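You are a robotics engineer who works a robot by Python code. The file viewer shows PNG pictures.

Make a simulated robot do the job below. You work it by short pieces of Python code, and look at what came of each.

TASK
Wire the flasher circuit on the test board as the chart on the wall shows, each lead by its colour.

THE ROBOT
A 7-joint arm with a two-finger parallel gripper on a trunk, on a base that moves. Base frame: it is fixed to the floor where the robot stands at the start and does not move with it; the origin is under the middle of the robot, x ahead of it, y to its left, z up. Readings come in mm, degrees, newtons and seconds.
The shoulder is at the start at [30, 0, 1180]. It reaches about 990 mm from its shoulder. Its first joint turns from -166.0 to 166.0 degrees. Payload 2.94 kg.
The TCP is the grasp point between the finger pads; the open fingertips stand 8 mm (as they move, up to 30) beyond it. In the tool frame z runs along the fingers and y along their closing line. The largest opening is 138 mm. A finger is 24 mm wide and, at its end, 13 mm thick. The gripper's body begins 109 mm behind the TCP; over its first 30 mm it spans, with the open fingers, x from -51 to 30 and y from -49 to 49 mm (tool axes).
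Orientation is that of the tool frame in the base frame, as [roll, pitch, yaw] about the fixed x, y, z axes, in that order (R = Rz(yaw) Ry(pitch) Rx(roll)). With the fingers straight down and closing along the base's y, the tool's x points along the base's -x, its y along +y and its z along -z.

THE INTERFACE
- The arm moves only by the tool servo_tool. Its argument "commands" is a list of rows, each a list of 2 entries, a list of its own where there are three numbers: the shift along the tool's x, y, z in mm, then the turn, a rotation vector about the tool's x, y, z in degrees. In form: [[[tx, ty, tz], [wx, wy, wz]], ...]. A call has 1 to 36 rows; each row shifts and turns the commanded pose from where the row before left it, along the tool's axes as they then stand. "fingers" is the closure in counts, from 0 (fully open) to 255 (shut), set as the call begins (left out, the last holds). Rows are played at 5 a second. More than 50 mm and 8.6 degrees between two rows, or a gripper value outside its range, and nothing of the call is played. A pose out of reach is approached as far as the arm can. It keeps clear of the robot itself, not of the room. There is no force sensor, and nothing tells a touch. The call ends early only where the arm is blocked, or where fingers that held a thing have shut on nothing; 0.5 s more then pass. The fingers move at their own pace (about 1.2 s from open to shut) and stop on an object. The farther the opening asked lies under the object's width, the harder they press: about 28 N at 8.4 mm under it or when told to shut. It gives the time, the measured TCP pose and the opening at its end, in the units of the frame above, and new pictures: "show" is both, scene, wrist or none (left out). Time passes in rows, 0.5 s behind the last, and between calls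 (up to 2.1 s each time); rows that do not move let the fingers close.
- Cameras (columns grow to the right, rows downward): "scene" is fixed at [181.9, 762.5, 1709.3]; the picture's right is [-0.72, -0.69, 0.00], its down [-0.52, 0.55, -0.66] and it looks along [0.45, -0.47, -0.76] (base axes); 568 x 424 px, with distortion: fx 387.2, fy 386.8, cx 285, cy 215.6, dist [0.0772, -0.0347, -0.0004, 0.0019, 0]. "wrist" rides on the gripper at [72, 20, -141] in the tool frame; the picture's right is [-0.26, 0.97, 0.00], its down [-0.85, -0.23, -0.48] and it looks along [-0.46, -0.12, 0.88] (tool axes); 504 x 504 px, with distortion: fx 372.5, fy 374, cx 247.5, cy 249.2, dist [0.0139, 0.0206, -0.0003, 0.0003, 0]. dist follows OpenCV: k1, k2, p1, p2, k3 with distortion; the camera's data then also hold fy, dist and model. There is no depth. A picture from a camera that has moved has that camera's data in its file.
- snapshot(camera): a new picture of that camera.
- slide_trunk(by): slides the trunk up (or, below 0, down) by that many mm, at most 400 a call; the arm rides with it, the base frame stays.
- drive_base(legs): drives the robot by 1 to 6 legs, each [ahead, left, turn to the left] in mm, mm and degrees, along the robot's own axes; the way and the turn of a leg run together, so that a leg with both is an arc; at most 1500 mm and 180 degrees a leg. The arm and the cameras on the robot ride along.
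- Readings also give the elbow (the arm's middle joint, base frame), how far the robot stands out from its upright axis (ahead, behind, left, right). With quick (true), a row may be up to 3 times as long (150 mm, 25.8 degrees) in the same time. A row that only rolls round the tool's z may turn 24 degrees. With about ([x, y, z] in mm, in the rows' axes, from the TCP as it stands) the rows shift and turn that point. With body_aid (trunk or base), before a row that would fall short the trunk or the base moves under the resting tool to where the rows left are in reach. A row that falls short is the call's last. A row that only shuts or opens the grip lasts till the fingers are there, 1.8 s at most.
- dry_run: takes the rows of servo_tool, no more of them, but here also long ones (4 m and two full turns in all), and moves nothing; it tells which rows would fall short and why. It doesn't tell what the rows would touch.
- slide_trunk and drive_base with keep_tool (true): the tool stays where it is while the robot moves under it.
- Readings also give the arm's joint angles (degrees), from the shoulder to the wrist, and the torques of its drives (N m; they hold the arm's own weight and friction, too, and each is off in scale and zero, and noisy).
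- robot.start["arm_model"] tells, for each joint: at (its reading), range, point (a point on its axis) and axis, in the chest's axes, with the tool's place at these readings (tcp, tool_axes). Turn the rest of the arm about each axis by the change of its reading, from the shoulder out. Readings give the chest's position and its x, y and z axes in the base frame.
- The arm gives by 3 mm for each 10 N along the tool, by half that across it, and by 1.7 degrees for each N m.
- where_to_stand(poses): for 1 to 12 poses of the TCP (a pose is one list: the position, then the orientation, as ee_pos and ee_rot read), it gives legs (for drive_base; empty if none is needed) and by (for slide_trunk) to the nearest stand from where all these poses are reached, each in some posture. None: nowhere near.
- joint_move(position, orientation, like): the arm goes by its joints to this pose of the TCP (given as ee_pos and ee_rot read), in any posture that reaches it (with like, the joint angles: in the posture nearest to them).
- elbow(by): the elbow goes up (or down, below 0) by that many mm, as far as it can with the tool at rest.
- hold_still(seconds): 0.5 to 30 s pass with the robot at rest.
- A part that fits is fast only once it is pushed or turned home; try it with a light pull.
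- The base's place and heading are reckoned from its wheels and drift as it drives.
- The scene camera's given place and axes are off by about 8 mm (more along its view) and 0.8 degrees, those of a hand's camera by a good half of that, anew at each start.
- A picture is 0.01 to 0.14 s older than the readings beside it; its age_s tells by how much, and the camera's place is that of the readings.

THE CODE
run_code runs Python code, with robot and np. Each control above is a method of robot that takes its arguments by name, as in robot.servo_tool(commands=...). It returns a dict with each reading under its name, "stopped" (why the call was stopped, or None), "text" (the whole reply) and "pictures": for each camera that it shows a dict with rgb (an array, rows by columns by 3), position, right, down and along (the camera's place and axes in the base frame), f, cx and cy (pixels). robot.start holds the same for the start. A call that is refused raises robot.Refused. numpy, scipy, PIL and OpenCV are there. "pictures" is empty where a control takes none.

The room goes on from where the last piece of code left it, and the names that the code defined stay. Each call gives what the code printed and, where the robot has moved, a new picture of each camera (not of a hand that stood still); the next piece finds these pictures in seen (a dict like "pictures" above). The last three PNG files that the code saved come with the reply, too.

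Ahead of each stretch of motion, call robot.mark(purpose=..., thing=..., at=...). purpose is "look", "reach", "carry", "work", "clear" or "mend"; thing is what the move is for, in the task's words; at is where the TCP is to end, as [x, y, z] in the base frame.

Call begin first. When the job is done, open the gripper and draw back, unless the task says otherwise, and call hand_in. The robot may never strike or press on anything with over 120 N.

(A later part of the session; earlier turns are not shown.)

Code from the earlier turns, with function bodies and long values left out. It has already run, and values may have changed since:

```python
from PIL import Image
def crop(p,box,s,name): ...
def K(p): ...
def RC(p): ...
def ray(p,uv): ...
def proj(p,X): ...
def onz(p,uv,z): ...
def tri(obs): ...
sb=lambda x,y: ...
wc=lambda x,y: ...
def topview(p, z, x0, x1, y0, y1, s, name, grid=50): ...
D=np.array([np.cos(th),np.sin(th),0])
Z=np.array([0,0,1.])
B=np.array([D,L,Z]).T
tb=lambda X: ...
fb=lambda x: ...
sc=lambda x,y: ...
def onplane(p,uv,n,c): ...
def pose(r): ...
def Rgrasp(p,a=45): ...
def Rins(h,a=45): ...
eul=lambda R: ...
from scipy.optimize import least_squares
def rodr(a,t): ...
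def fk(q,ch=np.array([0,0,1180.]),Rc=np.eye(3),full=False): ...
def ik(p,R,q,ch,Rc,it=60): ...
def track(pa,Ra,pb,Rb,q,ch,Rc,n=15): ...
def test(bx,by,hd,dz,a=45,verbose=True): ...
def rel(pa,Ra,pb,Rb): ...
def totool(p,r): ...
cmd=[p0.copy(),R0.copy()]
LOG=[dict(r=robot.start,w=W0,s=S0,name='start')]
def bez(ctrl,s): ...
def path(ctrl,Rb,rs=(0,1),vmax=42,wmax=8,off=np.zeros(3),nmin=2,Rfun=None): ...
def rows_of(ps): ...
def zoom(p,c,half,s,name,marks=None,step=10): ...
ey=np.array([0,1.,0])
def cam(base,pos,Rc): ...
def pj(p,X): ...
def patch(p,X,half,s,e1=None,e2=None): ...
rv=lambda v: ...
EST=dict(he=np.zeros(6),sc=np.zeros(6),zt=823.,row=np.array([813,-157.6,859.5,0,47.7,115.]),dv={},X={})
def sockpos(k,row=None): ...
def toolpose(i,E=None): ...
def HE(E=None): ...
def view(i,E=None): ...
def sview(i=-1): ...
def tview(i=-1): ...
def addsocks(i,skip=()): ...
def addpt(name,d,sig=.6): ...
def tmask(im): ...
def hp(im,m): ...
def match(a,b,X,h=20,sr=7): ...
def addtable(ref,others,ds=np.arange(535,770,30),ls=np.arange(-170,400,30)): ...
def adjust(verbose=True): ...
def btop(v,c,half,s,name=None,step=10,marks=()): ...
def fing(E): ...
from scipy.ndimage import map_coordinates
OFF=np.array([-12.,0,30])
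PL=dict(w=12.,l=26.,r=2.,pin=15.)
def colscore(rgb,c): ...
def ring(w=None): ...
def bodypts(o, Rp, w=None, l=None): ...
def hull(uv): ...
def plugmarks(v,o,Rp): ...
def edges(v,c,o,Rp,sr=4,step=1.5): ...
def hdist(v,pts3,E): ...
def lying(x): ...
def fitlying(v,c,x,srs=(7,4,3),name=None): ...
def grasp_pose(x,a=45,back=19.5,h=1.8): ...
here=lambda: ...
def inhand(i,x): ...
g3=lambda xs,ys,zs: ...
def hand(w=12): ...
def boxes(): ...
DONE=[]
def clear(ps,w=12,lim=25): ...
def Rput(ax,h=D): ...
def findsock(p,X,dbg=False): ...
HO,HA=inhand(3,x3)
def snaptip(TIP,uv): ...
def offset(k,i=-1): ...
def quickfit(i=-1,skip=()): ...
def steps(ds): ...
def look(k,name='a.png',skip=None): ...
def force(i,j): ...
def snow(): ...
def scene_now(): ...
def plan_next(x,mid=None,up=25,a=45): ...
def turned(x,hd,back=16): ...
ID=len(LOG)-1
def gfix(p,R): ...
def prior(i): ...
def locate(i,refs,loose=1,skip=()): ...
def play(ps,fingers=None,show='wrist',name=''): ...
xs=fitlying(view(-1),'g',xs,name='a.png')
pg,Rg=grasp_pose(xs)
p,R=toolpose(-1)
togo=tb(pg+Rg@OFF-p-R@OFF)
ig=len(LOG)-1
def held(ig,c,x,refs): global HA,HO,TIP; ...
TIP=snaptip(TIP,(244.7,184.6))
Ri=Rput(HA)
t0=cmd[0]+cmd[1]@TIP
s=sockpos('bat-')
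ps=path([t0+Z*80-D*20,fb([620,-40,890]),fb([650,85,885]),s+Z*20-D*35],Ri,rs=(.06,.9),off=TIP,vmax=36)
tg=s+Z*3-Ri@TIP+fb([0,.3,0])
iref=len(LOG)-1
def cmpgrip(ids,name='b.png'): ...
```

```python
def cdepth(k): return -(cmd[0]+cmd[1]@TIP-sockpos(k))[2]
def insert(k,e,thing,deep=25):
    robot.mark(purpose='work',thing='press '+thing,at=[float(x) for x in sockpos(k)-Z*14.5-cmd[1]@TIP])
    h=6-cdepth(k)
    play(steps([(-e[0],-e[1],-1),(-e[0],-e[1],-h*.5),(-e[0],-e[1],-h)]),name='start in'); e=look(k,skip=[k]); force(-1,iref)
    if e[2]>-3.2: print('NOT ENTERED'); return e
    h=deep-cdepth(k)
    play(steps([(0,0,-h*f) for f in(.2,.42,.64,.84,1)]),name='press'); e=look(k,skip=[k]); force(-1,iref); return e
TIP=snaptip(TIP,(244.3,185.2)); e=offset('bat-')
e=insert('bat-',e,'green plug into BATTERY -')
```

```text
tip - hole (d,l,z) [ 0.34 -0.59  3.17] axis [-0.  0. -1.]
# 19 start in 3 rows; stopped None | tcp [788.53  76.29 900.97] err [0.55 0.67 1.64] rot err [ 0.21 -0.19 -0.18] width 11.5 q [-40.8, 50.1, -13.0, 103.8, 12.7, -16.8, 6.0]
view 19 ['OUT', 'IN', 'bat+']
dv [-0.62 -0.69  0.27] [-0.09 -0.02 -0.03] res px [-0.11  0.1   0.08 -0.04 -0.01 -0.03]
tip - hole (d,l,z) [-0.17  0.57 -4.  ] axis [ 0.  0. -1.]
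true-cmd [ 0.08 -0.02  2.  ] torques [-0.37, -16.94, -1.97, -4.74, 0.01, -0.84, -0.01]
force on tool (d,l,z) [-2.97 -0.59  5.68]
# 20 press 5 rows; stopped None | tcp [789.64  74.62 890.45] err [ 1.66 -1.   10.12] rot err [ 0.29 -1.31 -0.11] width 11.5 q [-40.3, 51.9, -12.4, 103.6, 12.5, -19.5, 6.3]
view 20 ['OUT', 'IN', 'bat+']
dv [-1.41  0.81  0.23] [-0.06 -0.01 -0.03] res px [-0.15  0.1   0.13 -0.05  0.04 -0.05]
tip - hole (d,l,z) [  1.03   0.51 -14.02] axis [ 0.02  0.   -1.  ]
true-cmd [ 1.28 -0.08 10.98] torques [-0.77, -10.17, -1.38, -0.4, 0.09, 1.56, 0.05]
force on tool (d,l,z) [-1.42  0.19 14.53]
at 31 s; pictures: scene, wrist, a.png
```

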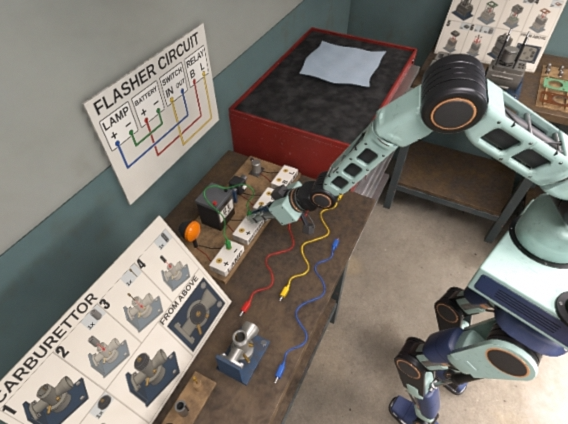

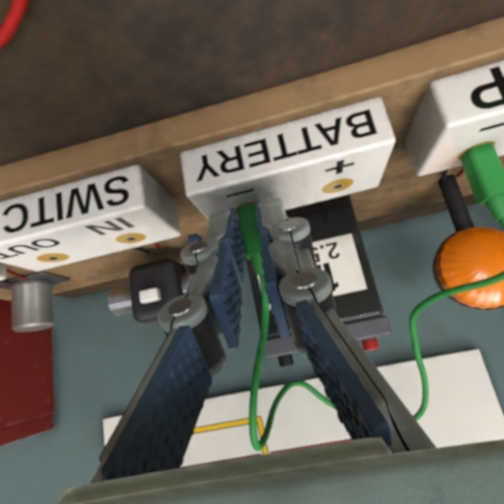

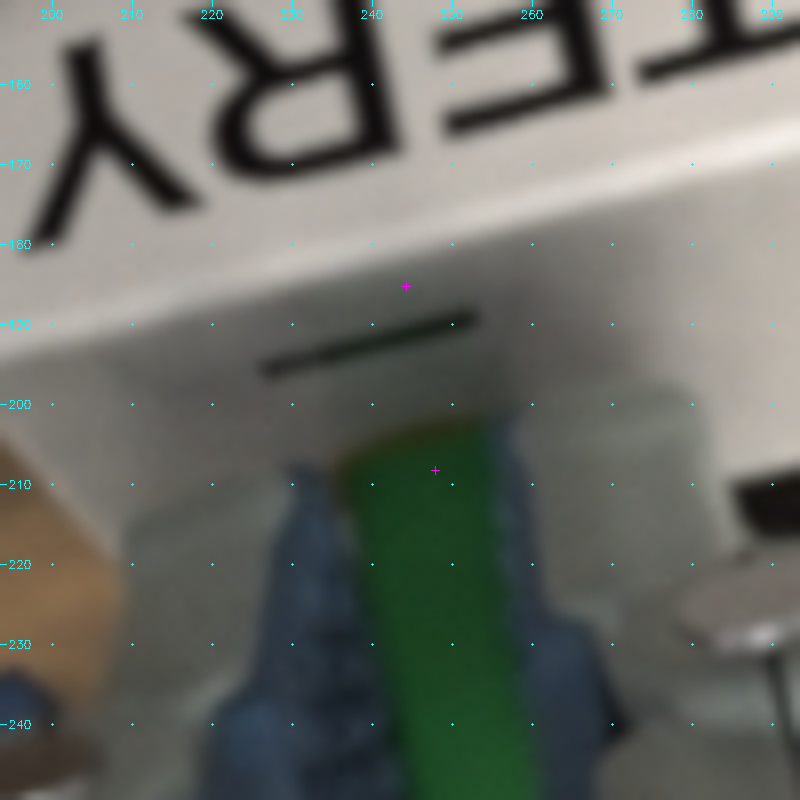

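```python
def pull(k,thing,pre=()):
    h=cdepth(k)-11.5
    robot.mark(purpose='work',thing='light pull on '+thing,at=[float(x) for x in cmd[0]+Z*h])
    play(steps(list(pre)+[(0,0,h*.4),(0,0,h*.8),(0,0,h)]),name='pull'); e=look(k,skip=[k]); force(-1,iref); return e
e=pull('bat-','green plug in BATTERY -',pre=[(0,0,-3),(0,0,-3.5)])
vs=scene_now(); btop(vs,[680,280,EST['zt']+6],130,3,'b.png',step=20); xr=fitlying(vs,'r',[693,325,90],srs=(2.5,2,2))
```

```text
# 21 pull 5 rows; stopped None | tcp [789.14  75.44 891.02] err [ 1.16 -0.18 -2.81] rot err [ 0.13  0.19 -0.17] width 11.5 q [-40.5, 51.2, -12.7, 103.3, 12.7, -17.1, 6.0]
view 21 ['OUT', 'IN', 'bat+']
dv [-0.47  0.07  0.35] [-0.03 -0.01 -0.04] res px [-0.14  0.07  0.13 -0.05  0.   -0.  ]
tip - hole (d,l,z) [  0.28   0.46 -14.04] axis [-0.  0. -1.]
true-cmd [ 0.53 -0.13 -2.54] torques [-0.68, -21.33, -2.54, -6.03, 0.0, -1.71, -0.07]
force on tool (d,l,z) [ 0.81 -0.41 -2.46]
r [693.83 321.14  88.     0.11] n 16 mad 0.12
at 33 s; pictures: scene, wrist, a.png, b.png
```

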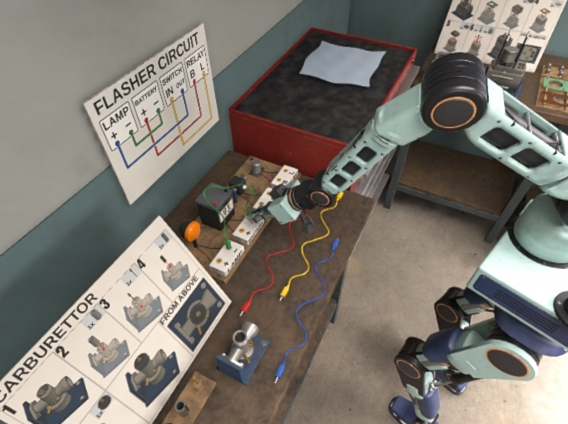

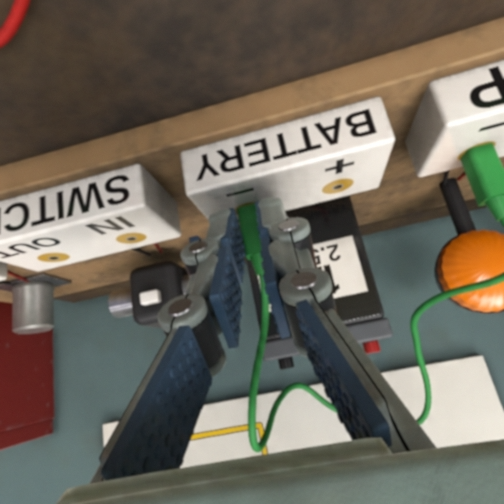

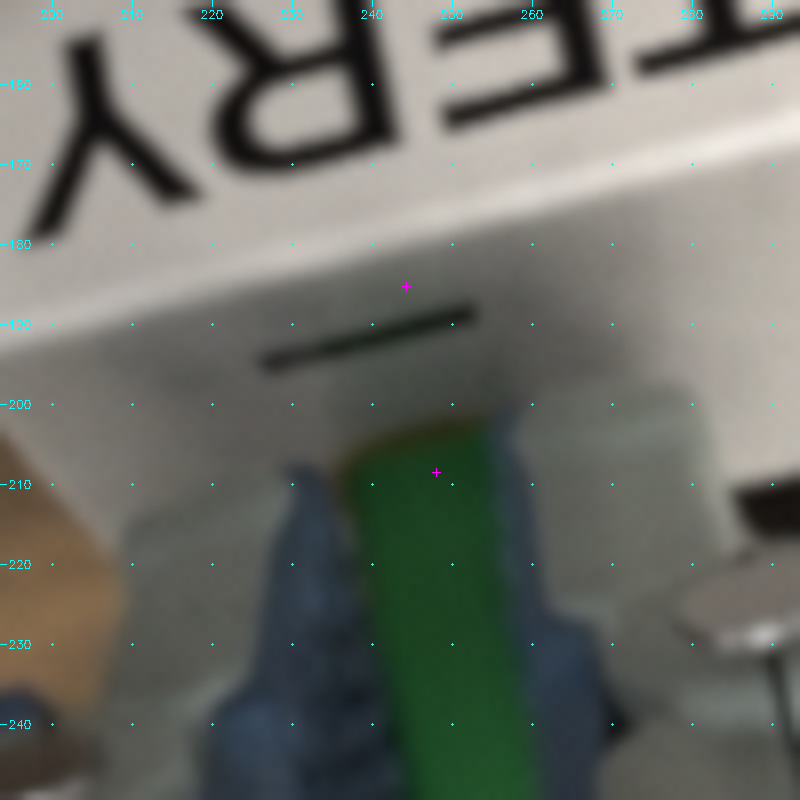

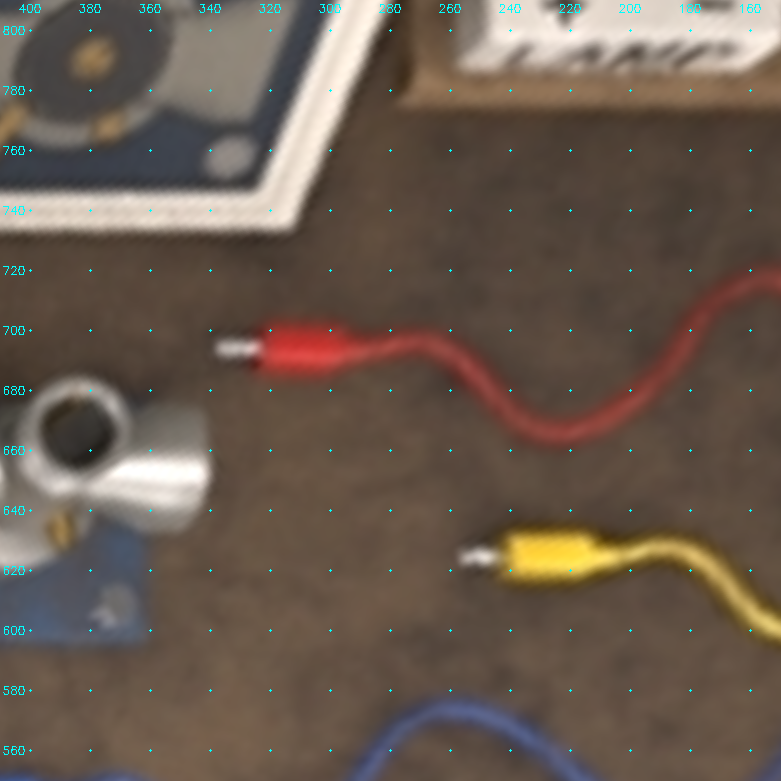

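```python
xr=fitlying(view(16),'r',[688,-92,-90])
ps,pg=plan_next(xr,up=14); DONE.append('bat-')
ps.append((pg+Z*7,ps[-1][1]))
clear(ps,32,25); t=robot.dry_run(commands=rows_of(ps+[(pg,ps[-1][1])]))['text']; print(t)
def go_next(ps,pg,left,thing,c,x,refs):
    robot.mark(purpose='clear',thing=left,at=[float(v) for v in ps[2][0]])
    play(steps([(0,0,-2)]),fingers=195,show=None,name='open')
    robot.mark(purpose='reach',thing=thing,at=[float(v) for v in pg])
    play(ps,name='to '+thing)
    locate(-1,refs); x=fitlying(view(-1),c,x,name='a.png'); pg,Rg=grasp_pose(x); p,R=toolpose(-1); print('to go',tb(pg+Rg@OFF-p-R@OFF),'true-cmd',tb(p-cmd[0])); return x
if t.startswith('every'): xr=go_next(ps,pg,'green plug in BATTERY -','red lead, right plug','r',xr,[12,15,0])
```

```text
r [687.91 -91.35 -92.23   1.48] n 98 mad 0.04
near: {('tips', 'blocks'): (10.5, 0.5), ('tips', 'plug bat-'): (9.0, 0.5), ('tips', 'bench'): (8.8, 19.0)} of 19
every row is in reach
# 22 open 1 rows; stopped None | tcp [788.86  74.9  892.22] err [ 0.88 -0.72  0.39] rot err [ 0.16  0.2  -0.14] width 32.4 q [-40.4, 51.2, -12.6, 103.2, 12.6, -17.0, 6.0]
# 23 to red lead, right plug 19 rows; stopped None | tcp [688.23 -59.46 859.35] err [-0.93 -0.32  0.39] rot err [-0.   0.1 -0.1] width 32.4 q [-43.9, 67.4, -17.2, 73.4, -29.8, 61.2, -50.5]
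view 23 []
n 69 dv [ 0.47 -0.09  0.44] [ 0.   -0.02  0.03] rms 0.66
r [687.89 -91.03 -92.61   0.21] n 78 mad 0.08
to go [ 0.63  0.73 -7.84] true-cmd [-0.46 -0.4   0.84]
at 38 s; pictures: scene, wrist, a.png
```

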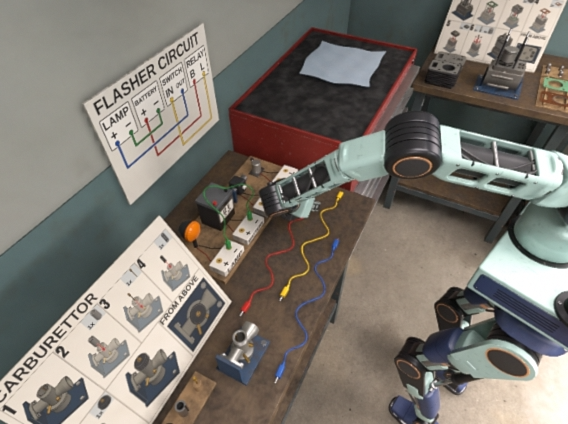

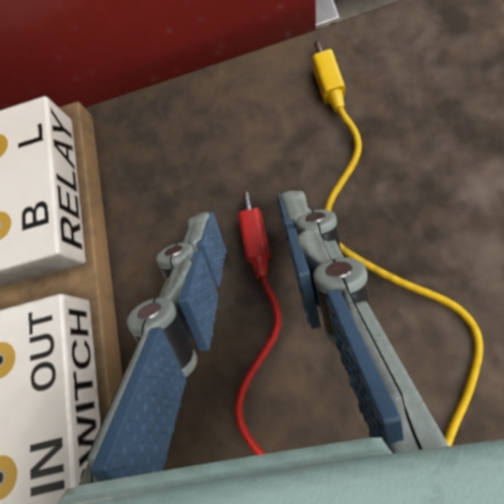

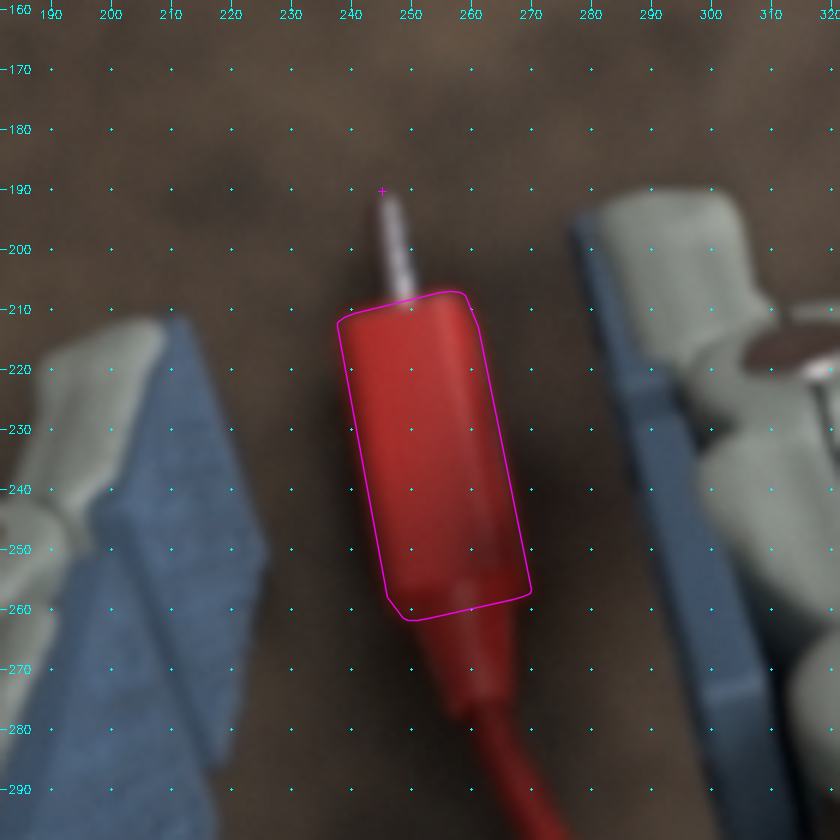

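```python
def take(c,x,refs):
    i0=len(LOG)-1; pg,Rg=grasp_pose(x); p,R=toolpose(i0); tg=pg-(p-cmd[0])*.6-Rg[:,1]*.4
    play(path([tg],Rg,vmax=6),name='down'); ig=len(LOG)-1
    r=play([here()],fingers=255,name='shut'); held(ig,c,x,[i0]+refs)
take('r',xr,[15])
```

```text
# 24 down 3 rows; stopped None | tcp [688.88 -58.71 852.66] err [-1.16 -0.1   1.2 ] rot err [-0.    0.03 -0.23] width 32.4 q [-43.6, 68.6, -17.0, 72.1, -29.5, 61.6, -50.1]
# 25 shut 1 rows; stopped None | tcp [689.02 -58.75 852.71] err [-1.01 -0.14  1.25] rot err [ 0.    0.07 -0.2 ] width 11.6 q [-43.6, 68.6, -17.0, 72.1, -29.5, 61.6, -50.2]
view 24 []
n 56 dv [ 0.28 -0.3  -0.21] [-0.03  0.04 -0.03] rms 0.38
r [687.9  -91.13 -92.76   0.26] n 80 mad 0.02
face in tool [ 4.35 -0.38 41.11] axis [ 0.71 -0.    0.71]
corner over bench 2.291412952868086 tip [14.24  0.   51.01] [[243.15 183.47]] true-cmd [-0.88 -0.39  0.99]
at 40 s; pictures: scene, wrist, a.png
```

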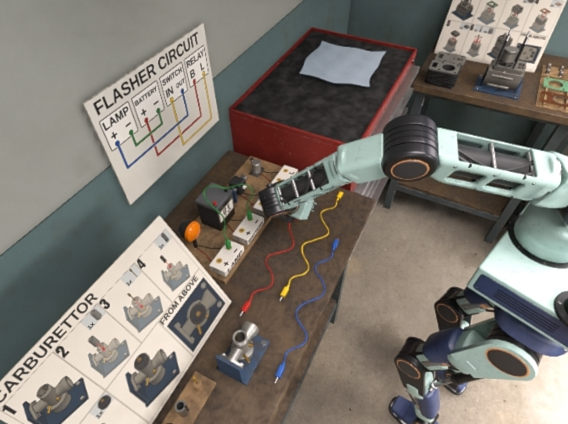

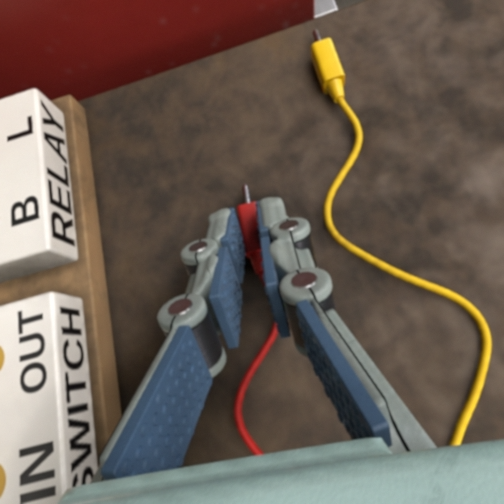

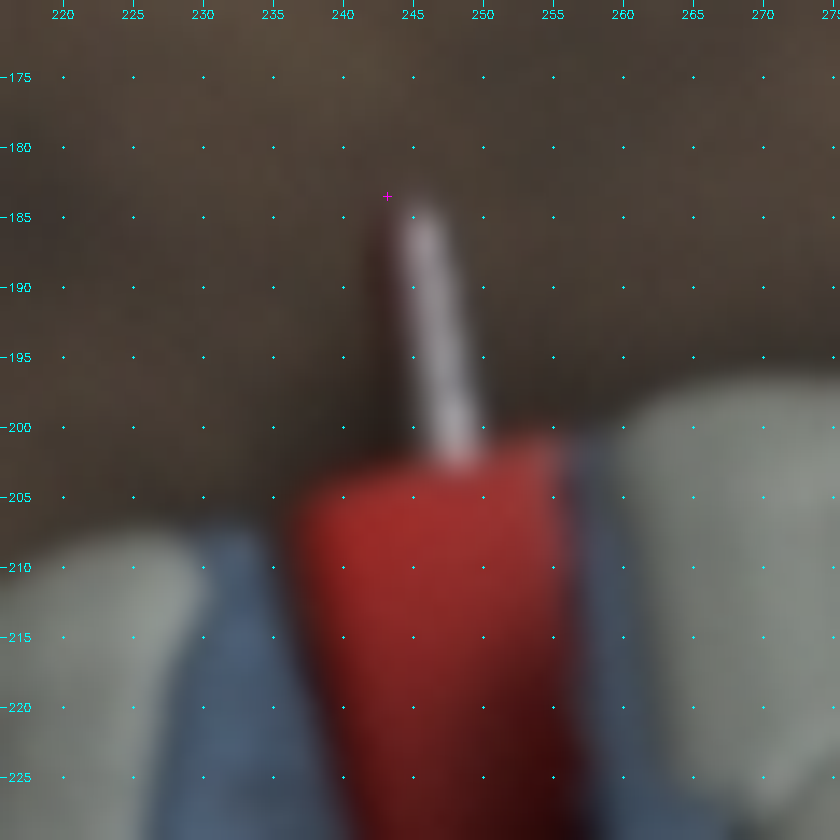

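```python
def plan_carry(k,mid=None,h=D):
    Ri=Rput(HA,h); t0=cmd[0]+cmd[1]@TIP; s=sockpos(k)
    ps=path([t0+Z*80]+([fb(m) for m in mid] if mid else [])+[s+Z*45-D*55,s+Z*11-D*2],Ri,rs=(.07,.93),off=TIP,vmax=36)
    ps+=[(s+Z*z-Ri@TIP,Ri) for z in(6,3.5)]
    clear(ps,lim=35); t=robot.dry_run(commands=rows_of(ps+[(ps[-1][0]-Z*30,Ri)]))['text']; print(t); assert t.startswith('every')
    return ps
def carry(ps,k,thing):
    global iref
    i0=len(LOG)-1
    robot.mark(purpose='carry',thing=thing,at=[float(x) for x in ps[-1][0]])
    play(ps,name=thing); e=look(k); iref=len(LOG)-1; cmpgrip([i0,-1]); return e
TIP=snaptip(TIP,(244.7,183.2)); print(TIP)
ps=plan_carry('B'); e=carry(ps,'B','red plug to RELAY B')
```

```text
[14.16  0.86 51.07]
near: {('tips', 'bench'): (9.5, 0.5), ('fing', 'bench'): (35.0, 0.5), ('tips', 'blocks'): (19.9, 19.0)} of 19
every row is in reach
# 26 red plug to RELAY B 19 rows; stopped None | tcp [ 788.44 -108.8   908.36] err [-0.25  0.57 -1.2 ] rot err [-0.03 -0.1  -0.02] width 12.0 q [5.9, 49.3, 18.1, 105.7, 7.2, -17.8, -24.1]
view 26 ['L', 'B', 'OUT', 'IN']
dv [ 0.62 -0.31 -0.35] [-0.02 -0.01 -0.06] res px [-0.04  0.01  0.08 -0.03  0.06 -0.02 -0.11  0.03]
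tip - hole (d,l,z) [0.45 0.18 2.  ] axis [ 0. -0. -1.]
true-cmd [ 0.45  0.18 -1.5 ] torques [-1.1, -18.77, 1.9, -4.95, -0.01, -1.38, 0.0]
at 44 s; pictures: scene, wrist, a.png, b.png
```

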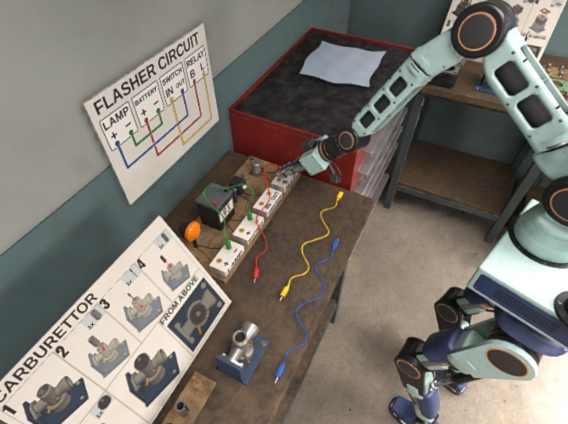

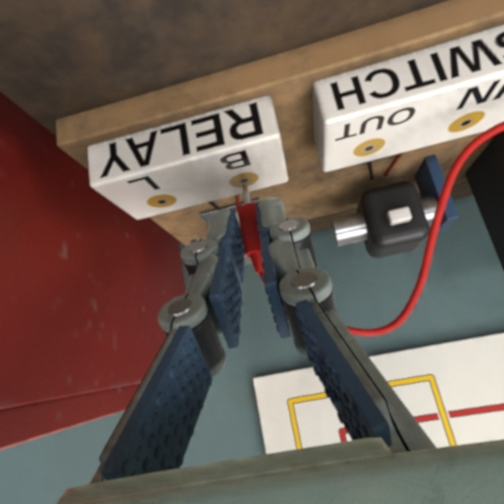

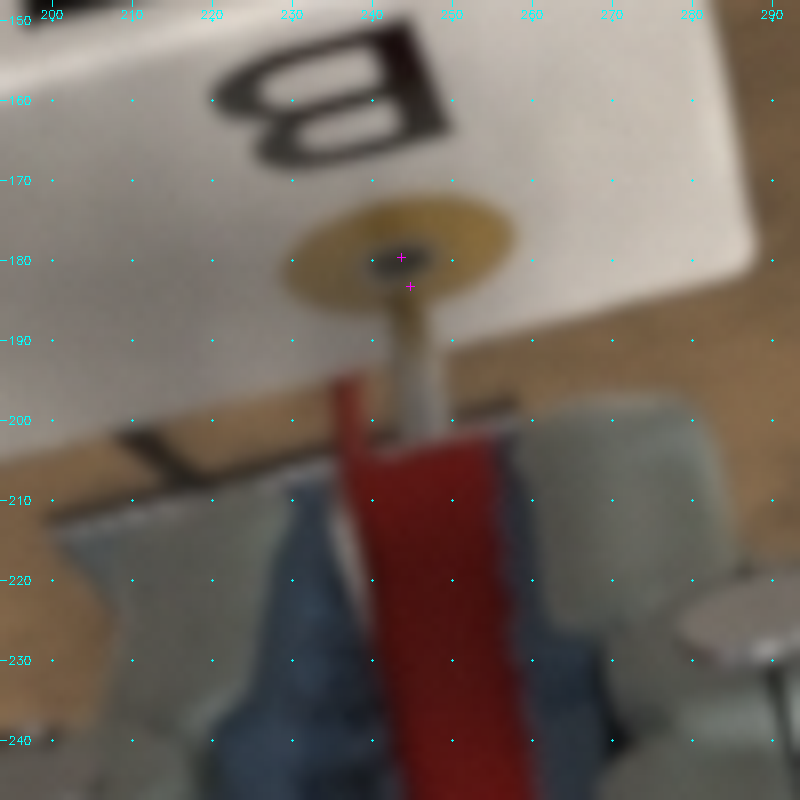

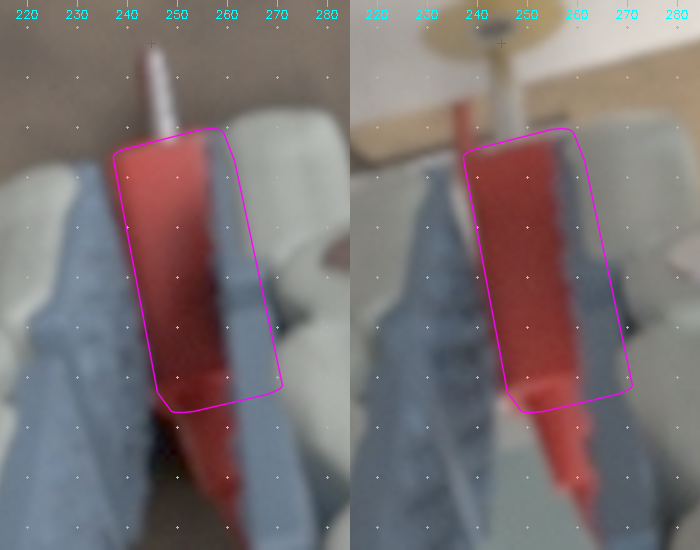

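```python
TIP=snaptip(TIP,(244.3,183.7)); e=offset('B')
e=insert('B',e*.7,'red plug into RELAY B',deep=27)
if e[2]<-13.6: e=pull('B','red plug in RELAY B')
vs=scene_now(); btop(vs,[700,190,EST['zt']+6],130,3,'b.png',step=20); zoom(vs,(255,225),70,7,'c.png')
```

```text
tip - hole (d,l,z) [ 0.52 -0.09  2.2 ] axis [ 0. -0. -1.]
# 27 start in 3 rows; stopped None | tcp [ 787.37 -108.98  899.67] err [-0.95  0.32 -0.19] rot err [ 0.04 -0.37 -0.05] width 12.0 q [6.3, 50.5, 18.4, 105.8, 6.6, -19.2, -24.0]
view 27 ['L', 'OUT', 'IN']
dv [0.43 0.27 0.16] [-0.05 -0.02  0.01] res px [ 0.03  0.06  0.04 -0.04 -0.05 -0.  ]
tip - hole (d,l,z) [-0.51  0.36 -5.86] axis [ 0.01 -0.   -1.  ]
true-cmd [-0.22  0.57  0.14] torques [-0.54, -16.39, 1.12, -3.74, 0.06, -0.5, -0.03]
force on tool (d,l,z) [0.37 0.29 3.67]
# 28 press 5 rows; stopped None | tcp [ 788.16 -109.63  891.12] err [-0.16 -0.32 12.26] rot err [-0.18 -1.72  0.09] width 12.0 q [6.9, 52.6, 19.0, 105.5, 5.1, -21.9, -23.9]
view 28 ['L', 'OUT', 'IN']
dv [-0.45  0.86 -0.06] [-0.03 -0.    0.02] res px [-0.02  0.05  0.07 -0.08 -0.01  0.02]
tip - hole (d,l,z) [  0.46   0.21 -13.99] axis [ 0.03 -0.   -1.  ]
true-cmd [ 0.75  0.43 13.01] torques [-0.04, -6.7, -1.64, -0.04, 0.52, 1.76, 0.06]
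force on tool (d,l,z) [-4.8   1.21 20.69]
# 29 pull 3 rows; stopped None | tcp [ 789.4  -109.59  892.33] err [ 1.08 -0.29 -2.03] rot err [ 0.09 -0.06  0.12] width 12.0 q [6.3, 51.4, 18.4, 105.3, 6.0, -19.3, -23.8]
view 29 ['L', 'OUT', 'IN']
dv [-1.26  0.71 -0.54] [-0.03  0.01  0.04] res px [-0.02  0.02 -0.   -0.07  0.04 -0.  ]
tip - hole (d,l,z) [ -0.44   0.34 -14.05] axis [ 0.  0. -1.]
true-cmd [-0.15  0.55 -2.55] torques [0.13, -20.04, 0.85, -4.7, 0.18, -1.31, -0.02]
force on tool (d,l,z) [ 3.81  1.47 -3.14]
at 47 s; pictures: scene, wrist, a.png, b.png, c.png
```

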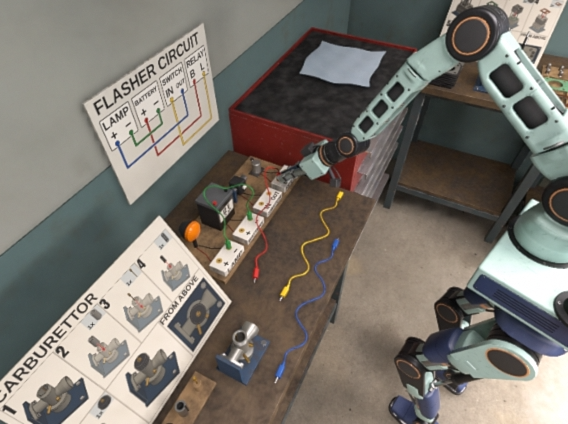

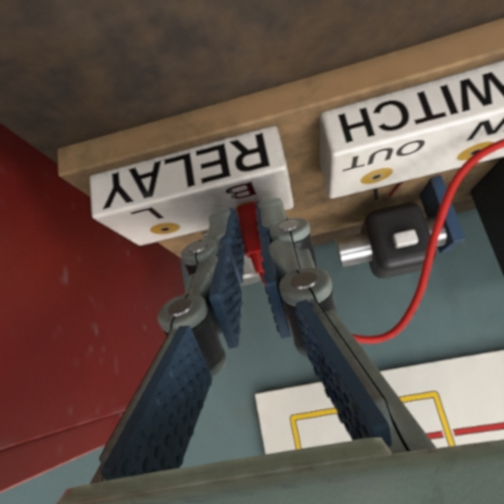

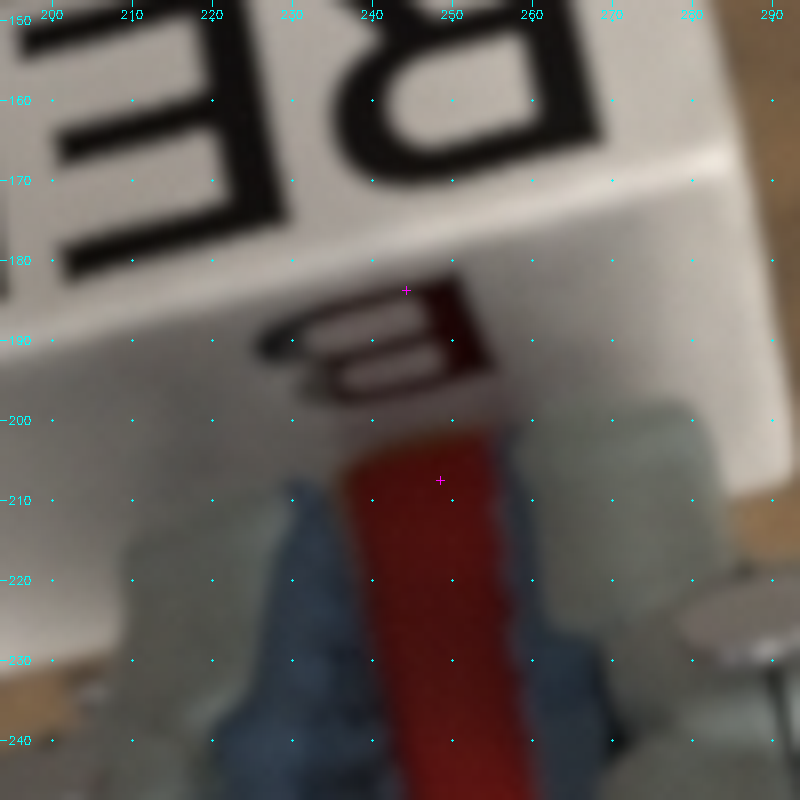

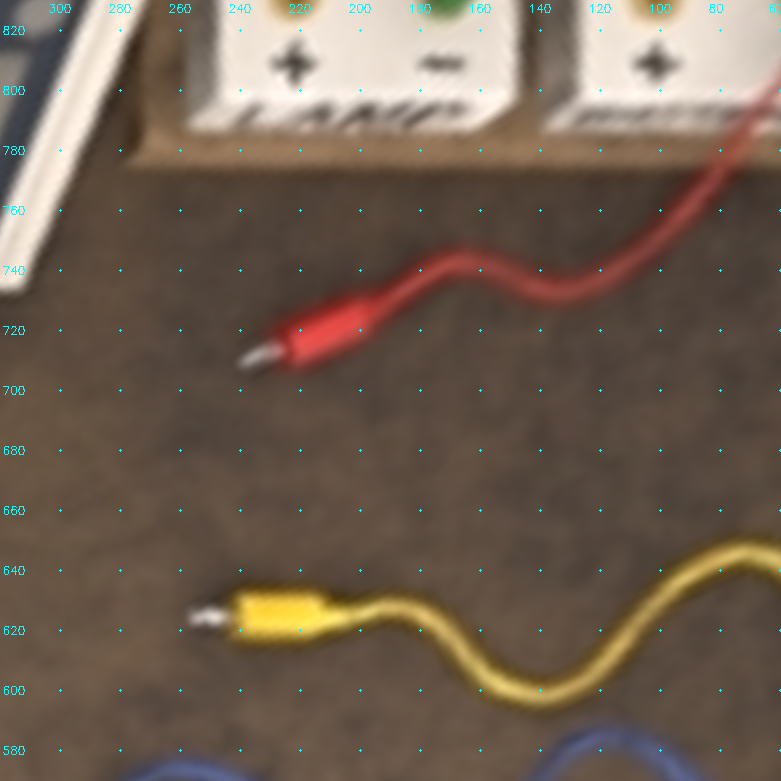

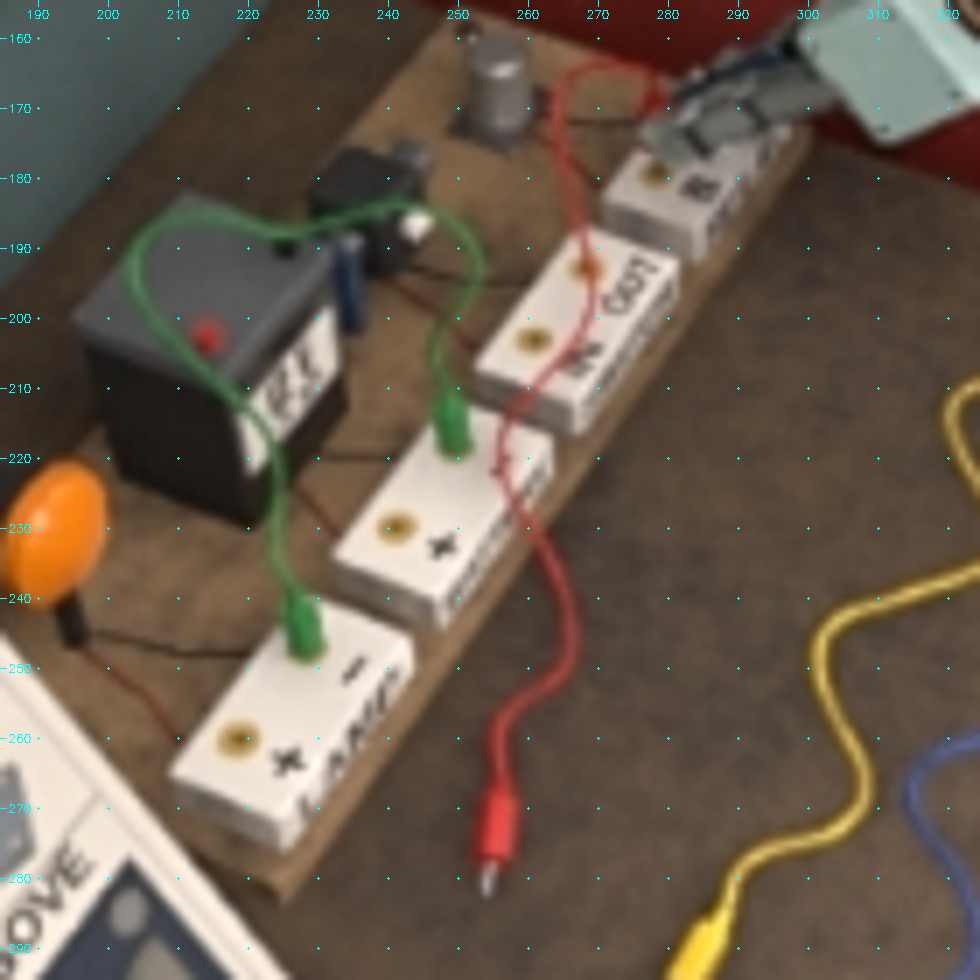

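```python
z7=lambda x,y:(185+x/7-.5,155+y/7-.5)
gs=[z7(*q) for q in[(297,595),(278,520),(278,460),(245,405),(190,350),(150,305),(135,260),(185,213),(290,232),(400,205),(470,240),(470,300),(440,345),(447,395)]]
def along(vs,uv,vws,c,zs=np.arange(822,1120,1.5)):
    Q=np.array([onz(vs,uv,z) for z in zs]); out=[]
    for vw in vws:
        f=vw['rgb'].astype('f')+10; m=colscore(vw['rgb'],c)/f.mean(2); u=pj(vw,Q); ok=(u>0).all(1)&(u<503).all(1)&((Q-vw['position'])@vw['along']>20)
        s=map_coordinates(m,[u[:,1].clip(0,503),u[:,0].clip(0,503)],order=1)*ok
        from scipy.signal import find_peaks
        out.append([tb(Q[j]).round() for j in find_peaks(s,height=.3 if c=='g' else .6,distance=8)[0]])
    return out
for uv in gs: print(np.round(uv),along(vs,uv,[view(21)],'g'))
xr=fitlying(vs,'r',[714,226,112],srs=(2.5,2,2))
```

```text
[227. 240.] [[array([816., 190., 893.])]]
[224. 229.] [[array([827., 180., 922.])]]
[224. 220.] [[array([842., 156., 924.])]]
[220. 212.] [[array([860., 148., 939.])]]
[212. 204.] [[array([962.,  60., 834.]), array([878., 152., 965.])]]
[206. 198.] [[array([986.,  53., 844.]), array([894., 151., 981.])]]
[204. 192.] [[array([987.,  55., 874.])]]
[211. 185.] [[array([956.,  51., 914.])]]
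[226. 188.] [[array([900.,  54., 930.]), array([884.,  74., 956.])]]
[242. 184.] [[array([841.,  58., 975.])]]
[252. 189.] [[array([809.,  59., 972.])]]
[252. 197.] [[array([808.,  65., 944.])]]
[247. 204.] [[array([820.,  72., 918.])]]
[248. 211.] [[array([818.,  73., 889.]), array([781., 127., 963.])]]
r [715.2  222.57 112.48   0.05] n 14 mad 0.09
at 47 s; pictures: none, as the robot has not moved
```

```python
GP=dict(a=35,back=22,dh=0)
def grasp_pose(x,a=None,h=1.6):
    if GP['dh']: x=turned(x,x[2]+GP['dh'])
    o,Rp=lying(x); R=Rgrasp(Rp[:,0],GP['a']); g=o-Rp[:,0]*GP['back']; g[2]=EST['zt']+h; return g-R@OFF,R
CAB={'green':np.array([[816,190,893],[827,180,922],[842,156,924],[860,148,939],[894,151,981],[884,74,956],[841,58,975],[809,59,972],[808,65,944],[820,72,918],[818,73,889.]])}
def cabclear(ps):
    HB=dict(body=([-51,-52,-185],[30,52,-109]),motor=([-60,-75,-190],[30,-20,-140]),wrist=([-50,-50,-320],[50,50,-185]),cam=([55,0,-180],[100,42,-135]),fing=([-14,-47,-109],[14,47,-20]))
    for n,c in CAB.items():
        Q=np.concatenate([np.linspace(a,b,6) for a,b in zip(c[:-1],c[1:])])@B.T; o={}
        for j,(p,R) in enumerate(ps):
            q=(Q-p)@R
            for hn,(lo,hi) in HB.items():
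                d=np.linalg.norm(np.maximum(0,np.maximum(np.array(lo)-q,q-np.array(hi))),axis=1).min()
                if d<o.get(hn,(30,))[0]: o[hn]=(round(float(d)),j+1)
        print(n,o)
def plan_next(x,mid=None,up=14,side=0):
    pg,Rg=grasp_pose(x); c0=cmd[0]+cmd[1]@OFF; c1=pg+Rg@OFF+Z*up-lying(x)[1][:,0]*4
    ctrl=[c0-cmd[1][:,2]*150]+([fb(m) for m in mid] if mid else [])+[c1+Z*80-lying(x)[1][:,0]*15-D*side,c1]
    ps=path(ctrl,Rg,rs=(.1,.97),off=OFF,vmax=38)+[(pg+Z*7,Rg)]
    clear(ps+[(pg,Rg)],32,25); cabclear(ps+[(pg,Rg)]); t=robot.dry_run(commands=rows_of(ps+[(pg,Rg)]))['text']; print(t); assert t.startswith('every')
    return ps,pg
DONE.append('B'); xr=np.array([714,225.5,112.]); GP['dh']=-4
ps,pg=plan_next(xr,mid=[(680,80,930)],side=20)
```

```text
near: {('tips', 'blocks'): (11.1, 0.5), ('tips', 'plug B'): (8.8, 0.5), ('fing', 'blocks'): (9.1, 18.0), ('tips', 'bench'): (1.6, 18.0)} of 18
green {'body': (11, 18), 'wrist': (12, 18)}
every row is in reach
at 47 s; pictures: scene, wrist
```

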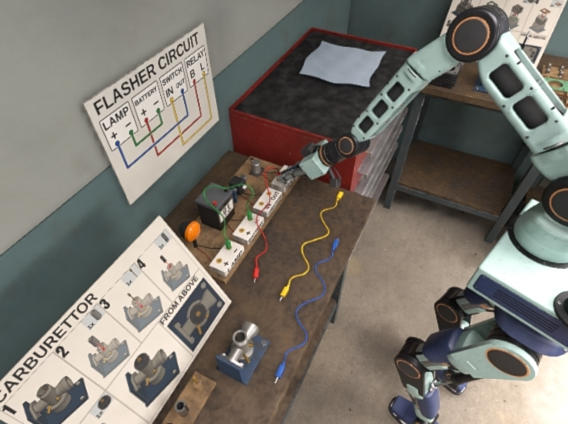

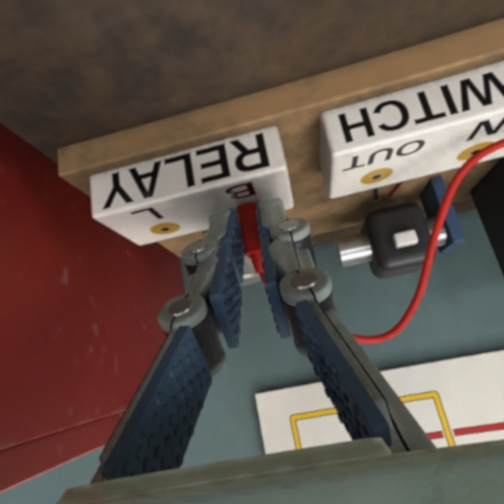

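```python
xr=go_next(ps,pg,'red plug in RELAY B','red lead, left plug','r',xr,[1,2,3])
zoom(sview(),(255,225),70,7,'c.png')
```

```text
# 30 open 1 rows; stopped None | tcp [ 787.58 -109.86  892.38] err [-0.74 -0.55  0.02] rot err [ 0.19  0.03 -0.4 ] width 32.9 q [5.9, 51.4, 18.0, 105.4, 6.7, -19.5, -23.7]
# 31 to red lead, left plug 17 rows; stopped None | tcp [725.9  197.91 860.48] err [ 1.77 -0.03 -0.04] rot err [-0.02 -0.07 -0.05] width 32.9 q [-31.2, 72.1, -14.3, 55.0, 52.1, 70.7, 55.1]
view 31 ['lamp+']
n 100 dv [-0.52  1.31  0.64] [ 0.03  0.1  -0.12] rms 0.83
r [714.75 225.81 112.89  -1.76] n 25 mad 0.06
to go [-0.2  -0.87 -7.61] true-cmd [1.26 1.28 0.6 ]
Traceback (most recent call last):
  File "code48", line 3, in <module>
    zoom(sview(),(255,225),70,7,'c.png')
         ~~~~~^^
  File "code12", line 24, in sview
    v=view('S'); v['rgb']=LOG[i]['s']['rgb']; return v
                          ~~~~~~~~~~~^^^^^^^
TypeError: 'NoneType' object is not subscriptable
at 51 s; pictures: scene, wrist, a.png
```

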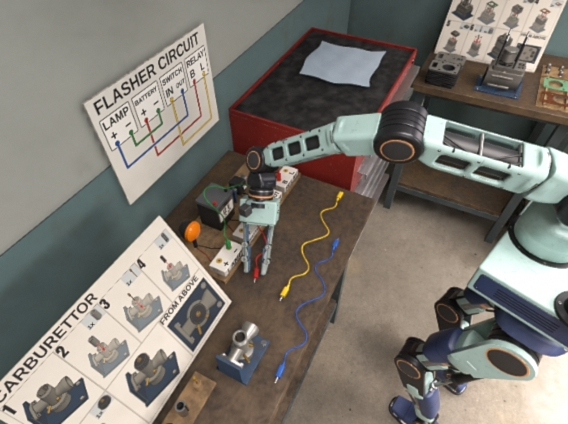

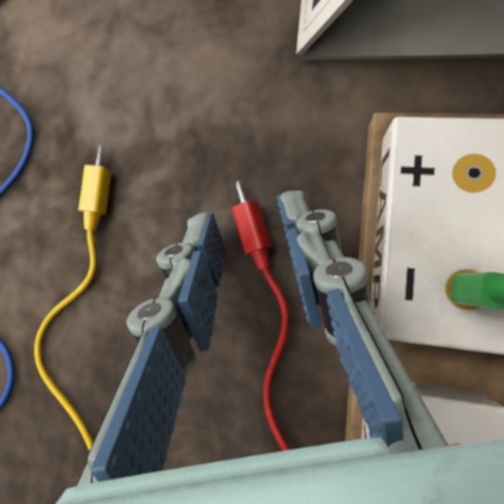

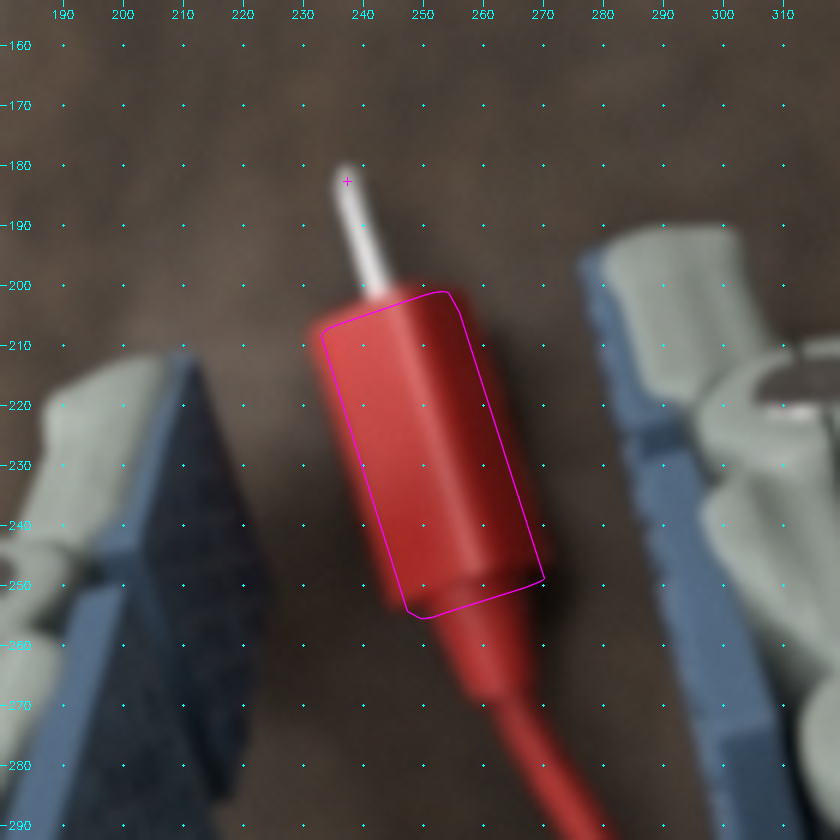

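```python
def lying6(x):  # d,l,heading,bias,roll,pitch ; lowest point on the bench
    Rp=B@rv([0,0,x[2]])@rv([0,x[5],0])@rv([x[4],0,0]); o=fb([x[0],x[1],0]); o[2]=EST['zt']-bodypts(o,Rp)[:,2].min(); return o,Rp
def fit6(v,c,x,roll,name=None,pitch_sig=3,tip=None):
    x=np.r_[x[:3],.3,roll,0]
    for sr in(6,4,3):
        E=edges(v,c,*lying6(x),sr=sr)
        def f(x):
            o,Rp=lying6(x); return np.r_[hdist(v,bodypts(o,Rp),E)+x[3],(x[3]-.25)*5,x[5]/pitch_sig*.4,[] if tip is None else pj(v,o+Rp[:,0]*14)[0]-tip]
        s=least_squares(f,x,loss='cauchy',f_scale=.4); x=s.x
    o,Rp=lying6(x); print(c,x,'n',len(E),'mad',np.median(abs(s.fun)).round(2),'h',(o[2]-EST['zt']).round(2))
    if name:
        q=ring()[[1,5,9,13]]*.5+ring()[[2,6,10,14]]*.5
        zoom(v,pj(v,o-Rp[:,0]*10)[0],60,7,name,marks=plugmarks(v,o,Rp)+[pj(v,o+np.array([[0,*a],[-26,*a]])@Rp.T) for a in q if (Rp@[0,*a])[2]>3])
    return x
x6=fit6(view(-1),'r',xr,30,'a.png'); x6b=fit6(view(-1),'r',xr,-30,'b.png')
```

```text
r [714.62 226.63 112.48   0.24  60.77  -0.33] n 86 mad 0.02 h 7.59
r [714.6  226.64 112.52   0.24 -29.8    0.37] n 84 mad 0.02 h 7.46
at 51 s; pictures: a.png, b.png
```

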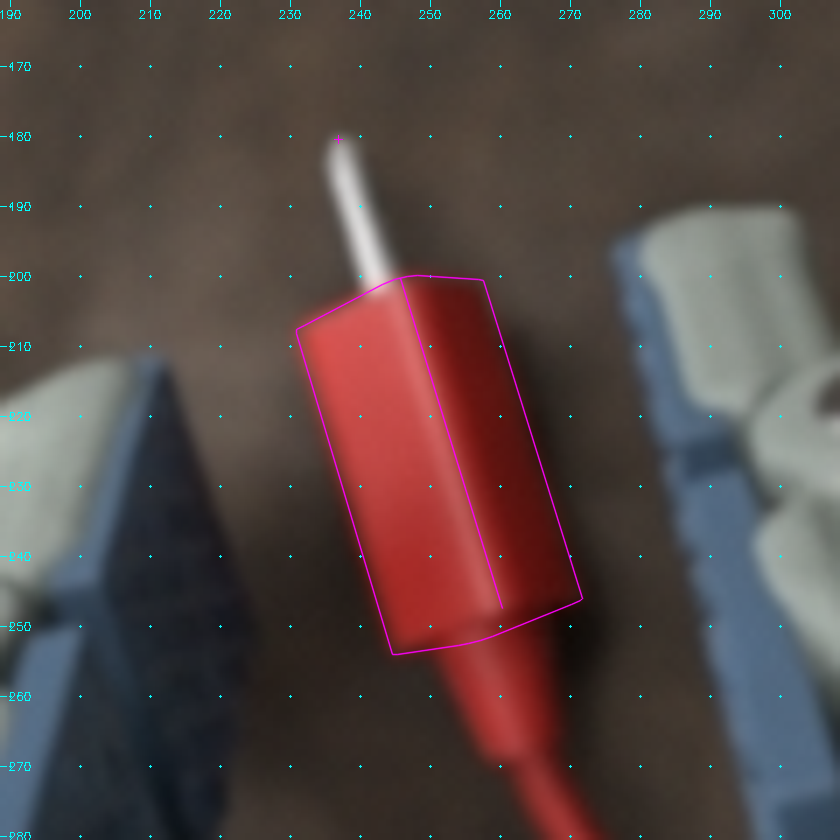

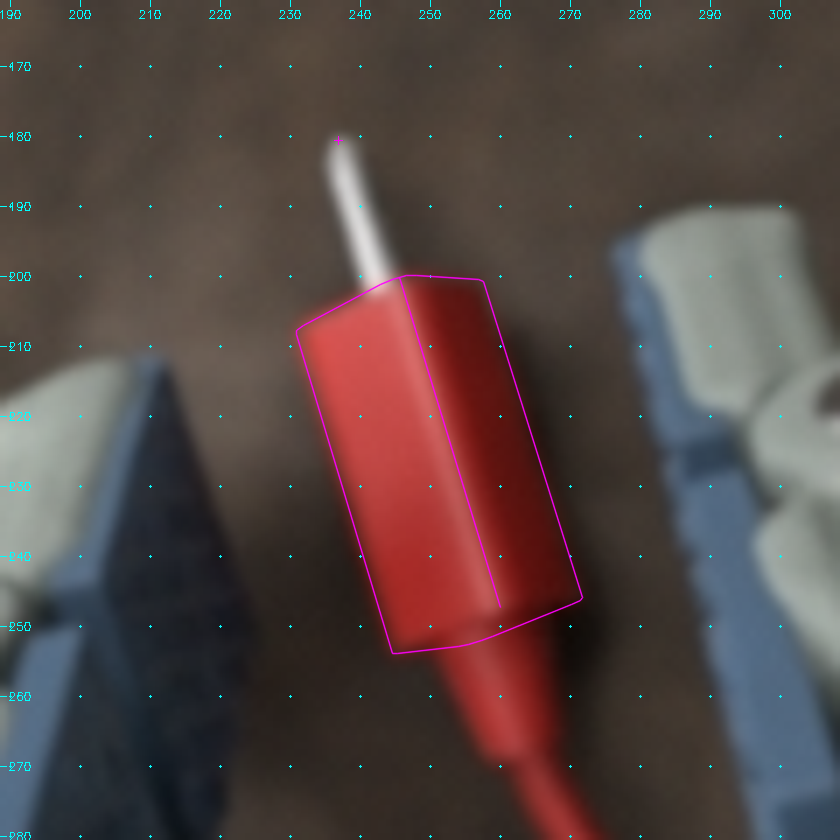

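```python
GP['dh']=-2.5
def take6(c,x,refs,h=1.3):
    global HO,HA,TIP,X6
    i0=len(LOG)-1; pg,Rg=grasp_pose(x[:3],h=h); p,R=toolpose(i0); tg=pg-(p-cmd[0])*.6-Rg[:,1]*.4
    play(path([tg],Rg,vmax=6),name='down'); ig=len(LOG)-1
    play([here()],fingers=255,name='shut')
    locate(ig,[i0]+refs); X6=fit6(view(ig),c,x,x[4]); o,Rp=lying6(X6); p,R=toolpose(ig); HO=R.T@(o-p); HA=R.T@Rp[:,0]; print('in hand',HO,HA); HO[1]=.6; HA[1]=0; HA/=np.linalg.norm(HA); TIP=HO+HA*14
    print('corner over bench',(p+R@OFF)[2]-EST['zt'],'tip',TIP,pj(tview(),TIP),'true-cmd',tb(p-LOG[ig]['cmd'][0]))
    zoom(tview(),(250,220),55,8,'a.png',step=5*2,marks=[pj(tview(),TIP)])
take6('r',x6b,[3])
```

```text
# 32 down 3 rows; stopped None | tcp [725.34 197.83 853.44] err [ 1.17 -0.55  0.59] rot err [ 0.01 -0.06 -0.31] width 32.9 q [-31.0, 73.9, -14.2, 52.5, 51.4, 71.8, 54.7]
# 33 shut 1 rows; stopped None | tcp [725.41 197.79 853.34] err [ 1.24 -0.59  0.49] rot err [ 0.01 -0.06 -0.31] width 13.9 q [-31.0, 73.9, -14.2, 52.5, 51.4, 71.8, 54.7]
view 32 ['lamp+']
n 77 dv [0.52 1.37 0.43] [-0.    0.02 -0.24] rms 0.53
r [714.6  226.66 112.52   0.24 -26.58  -0.47] n 90 mad 0.02 h 7.58
in hand [ 9.47 -1.48 38.17] [ 0.82 -0.05  0.57]
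corner over bench 1.9613617805255217 tip [21.    0.6  46.11] [[240.77 174.28]] true-cmd [1.68 0.81 1.02]
at 53 s; pictures: scene, wrist, a.png
```

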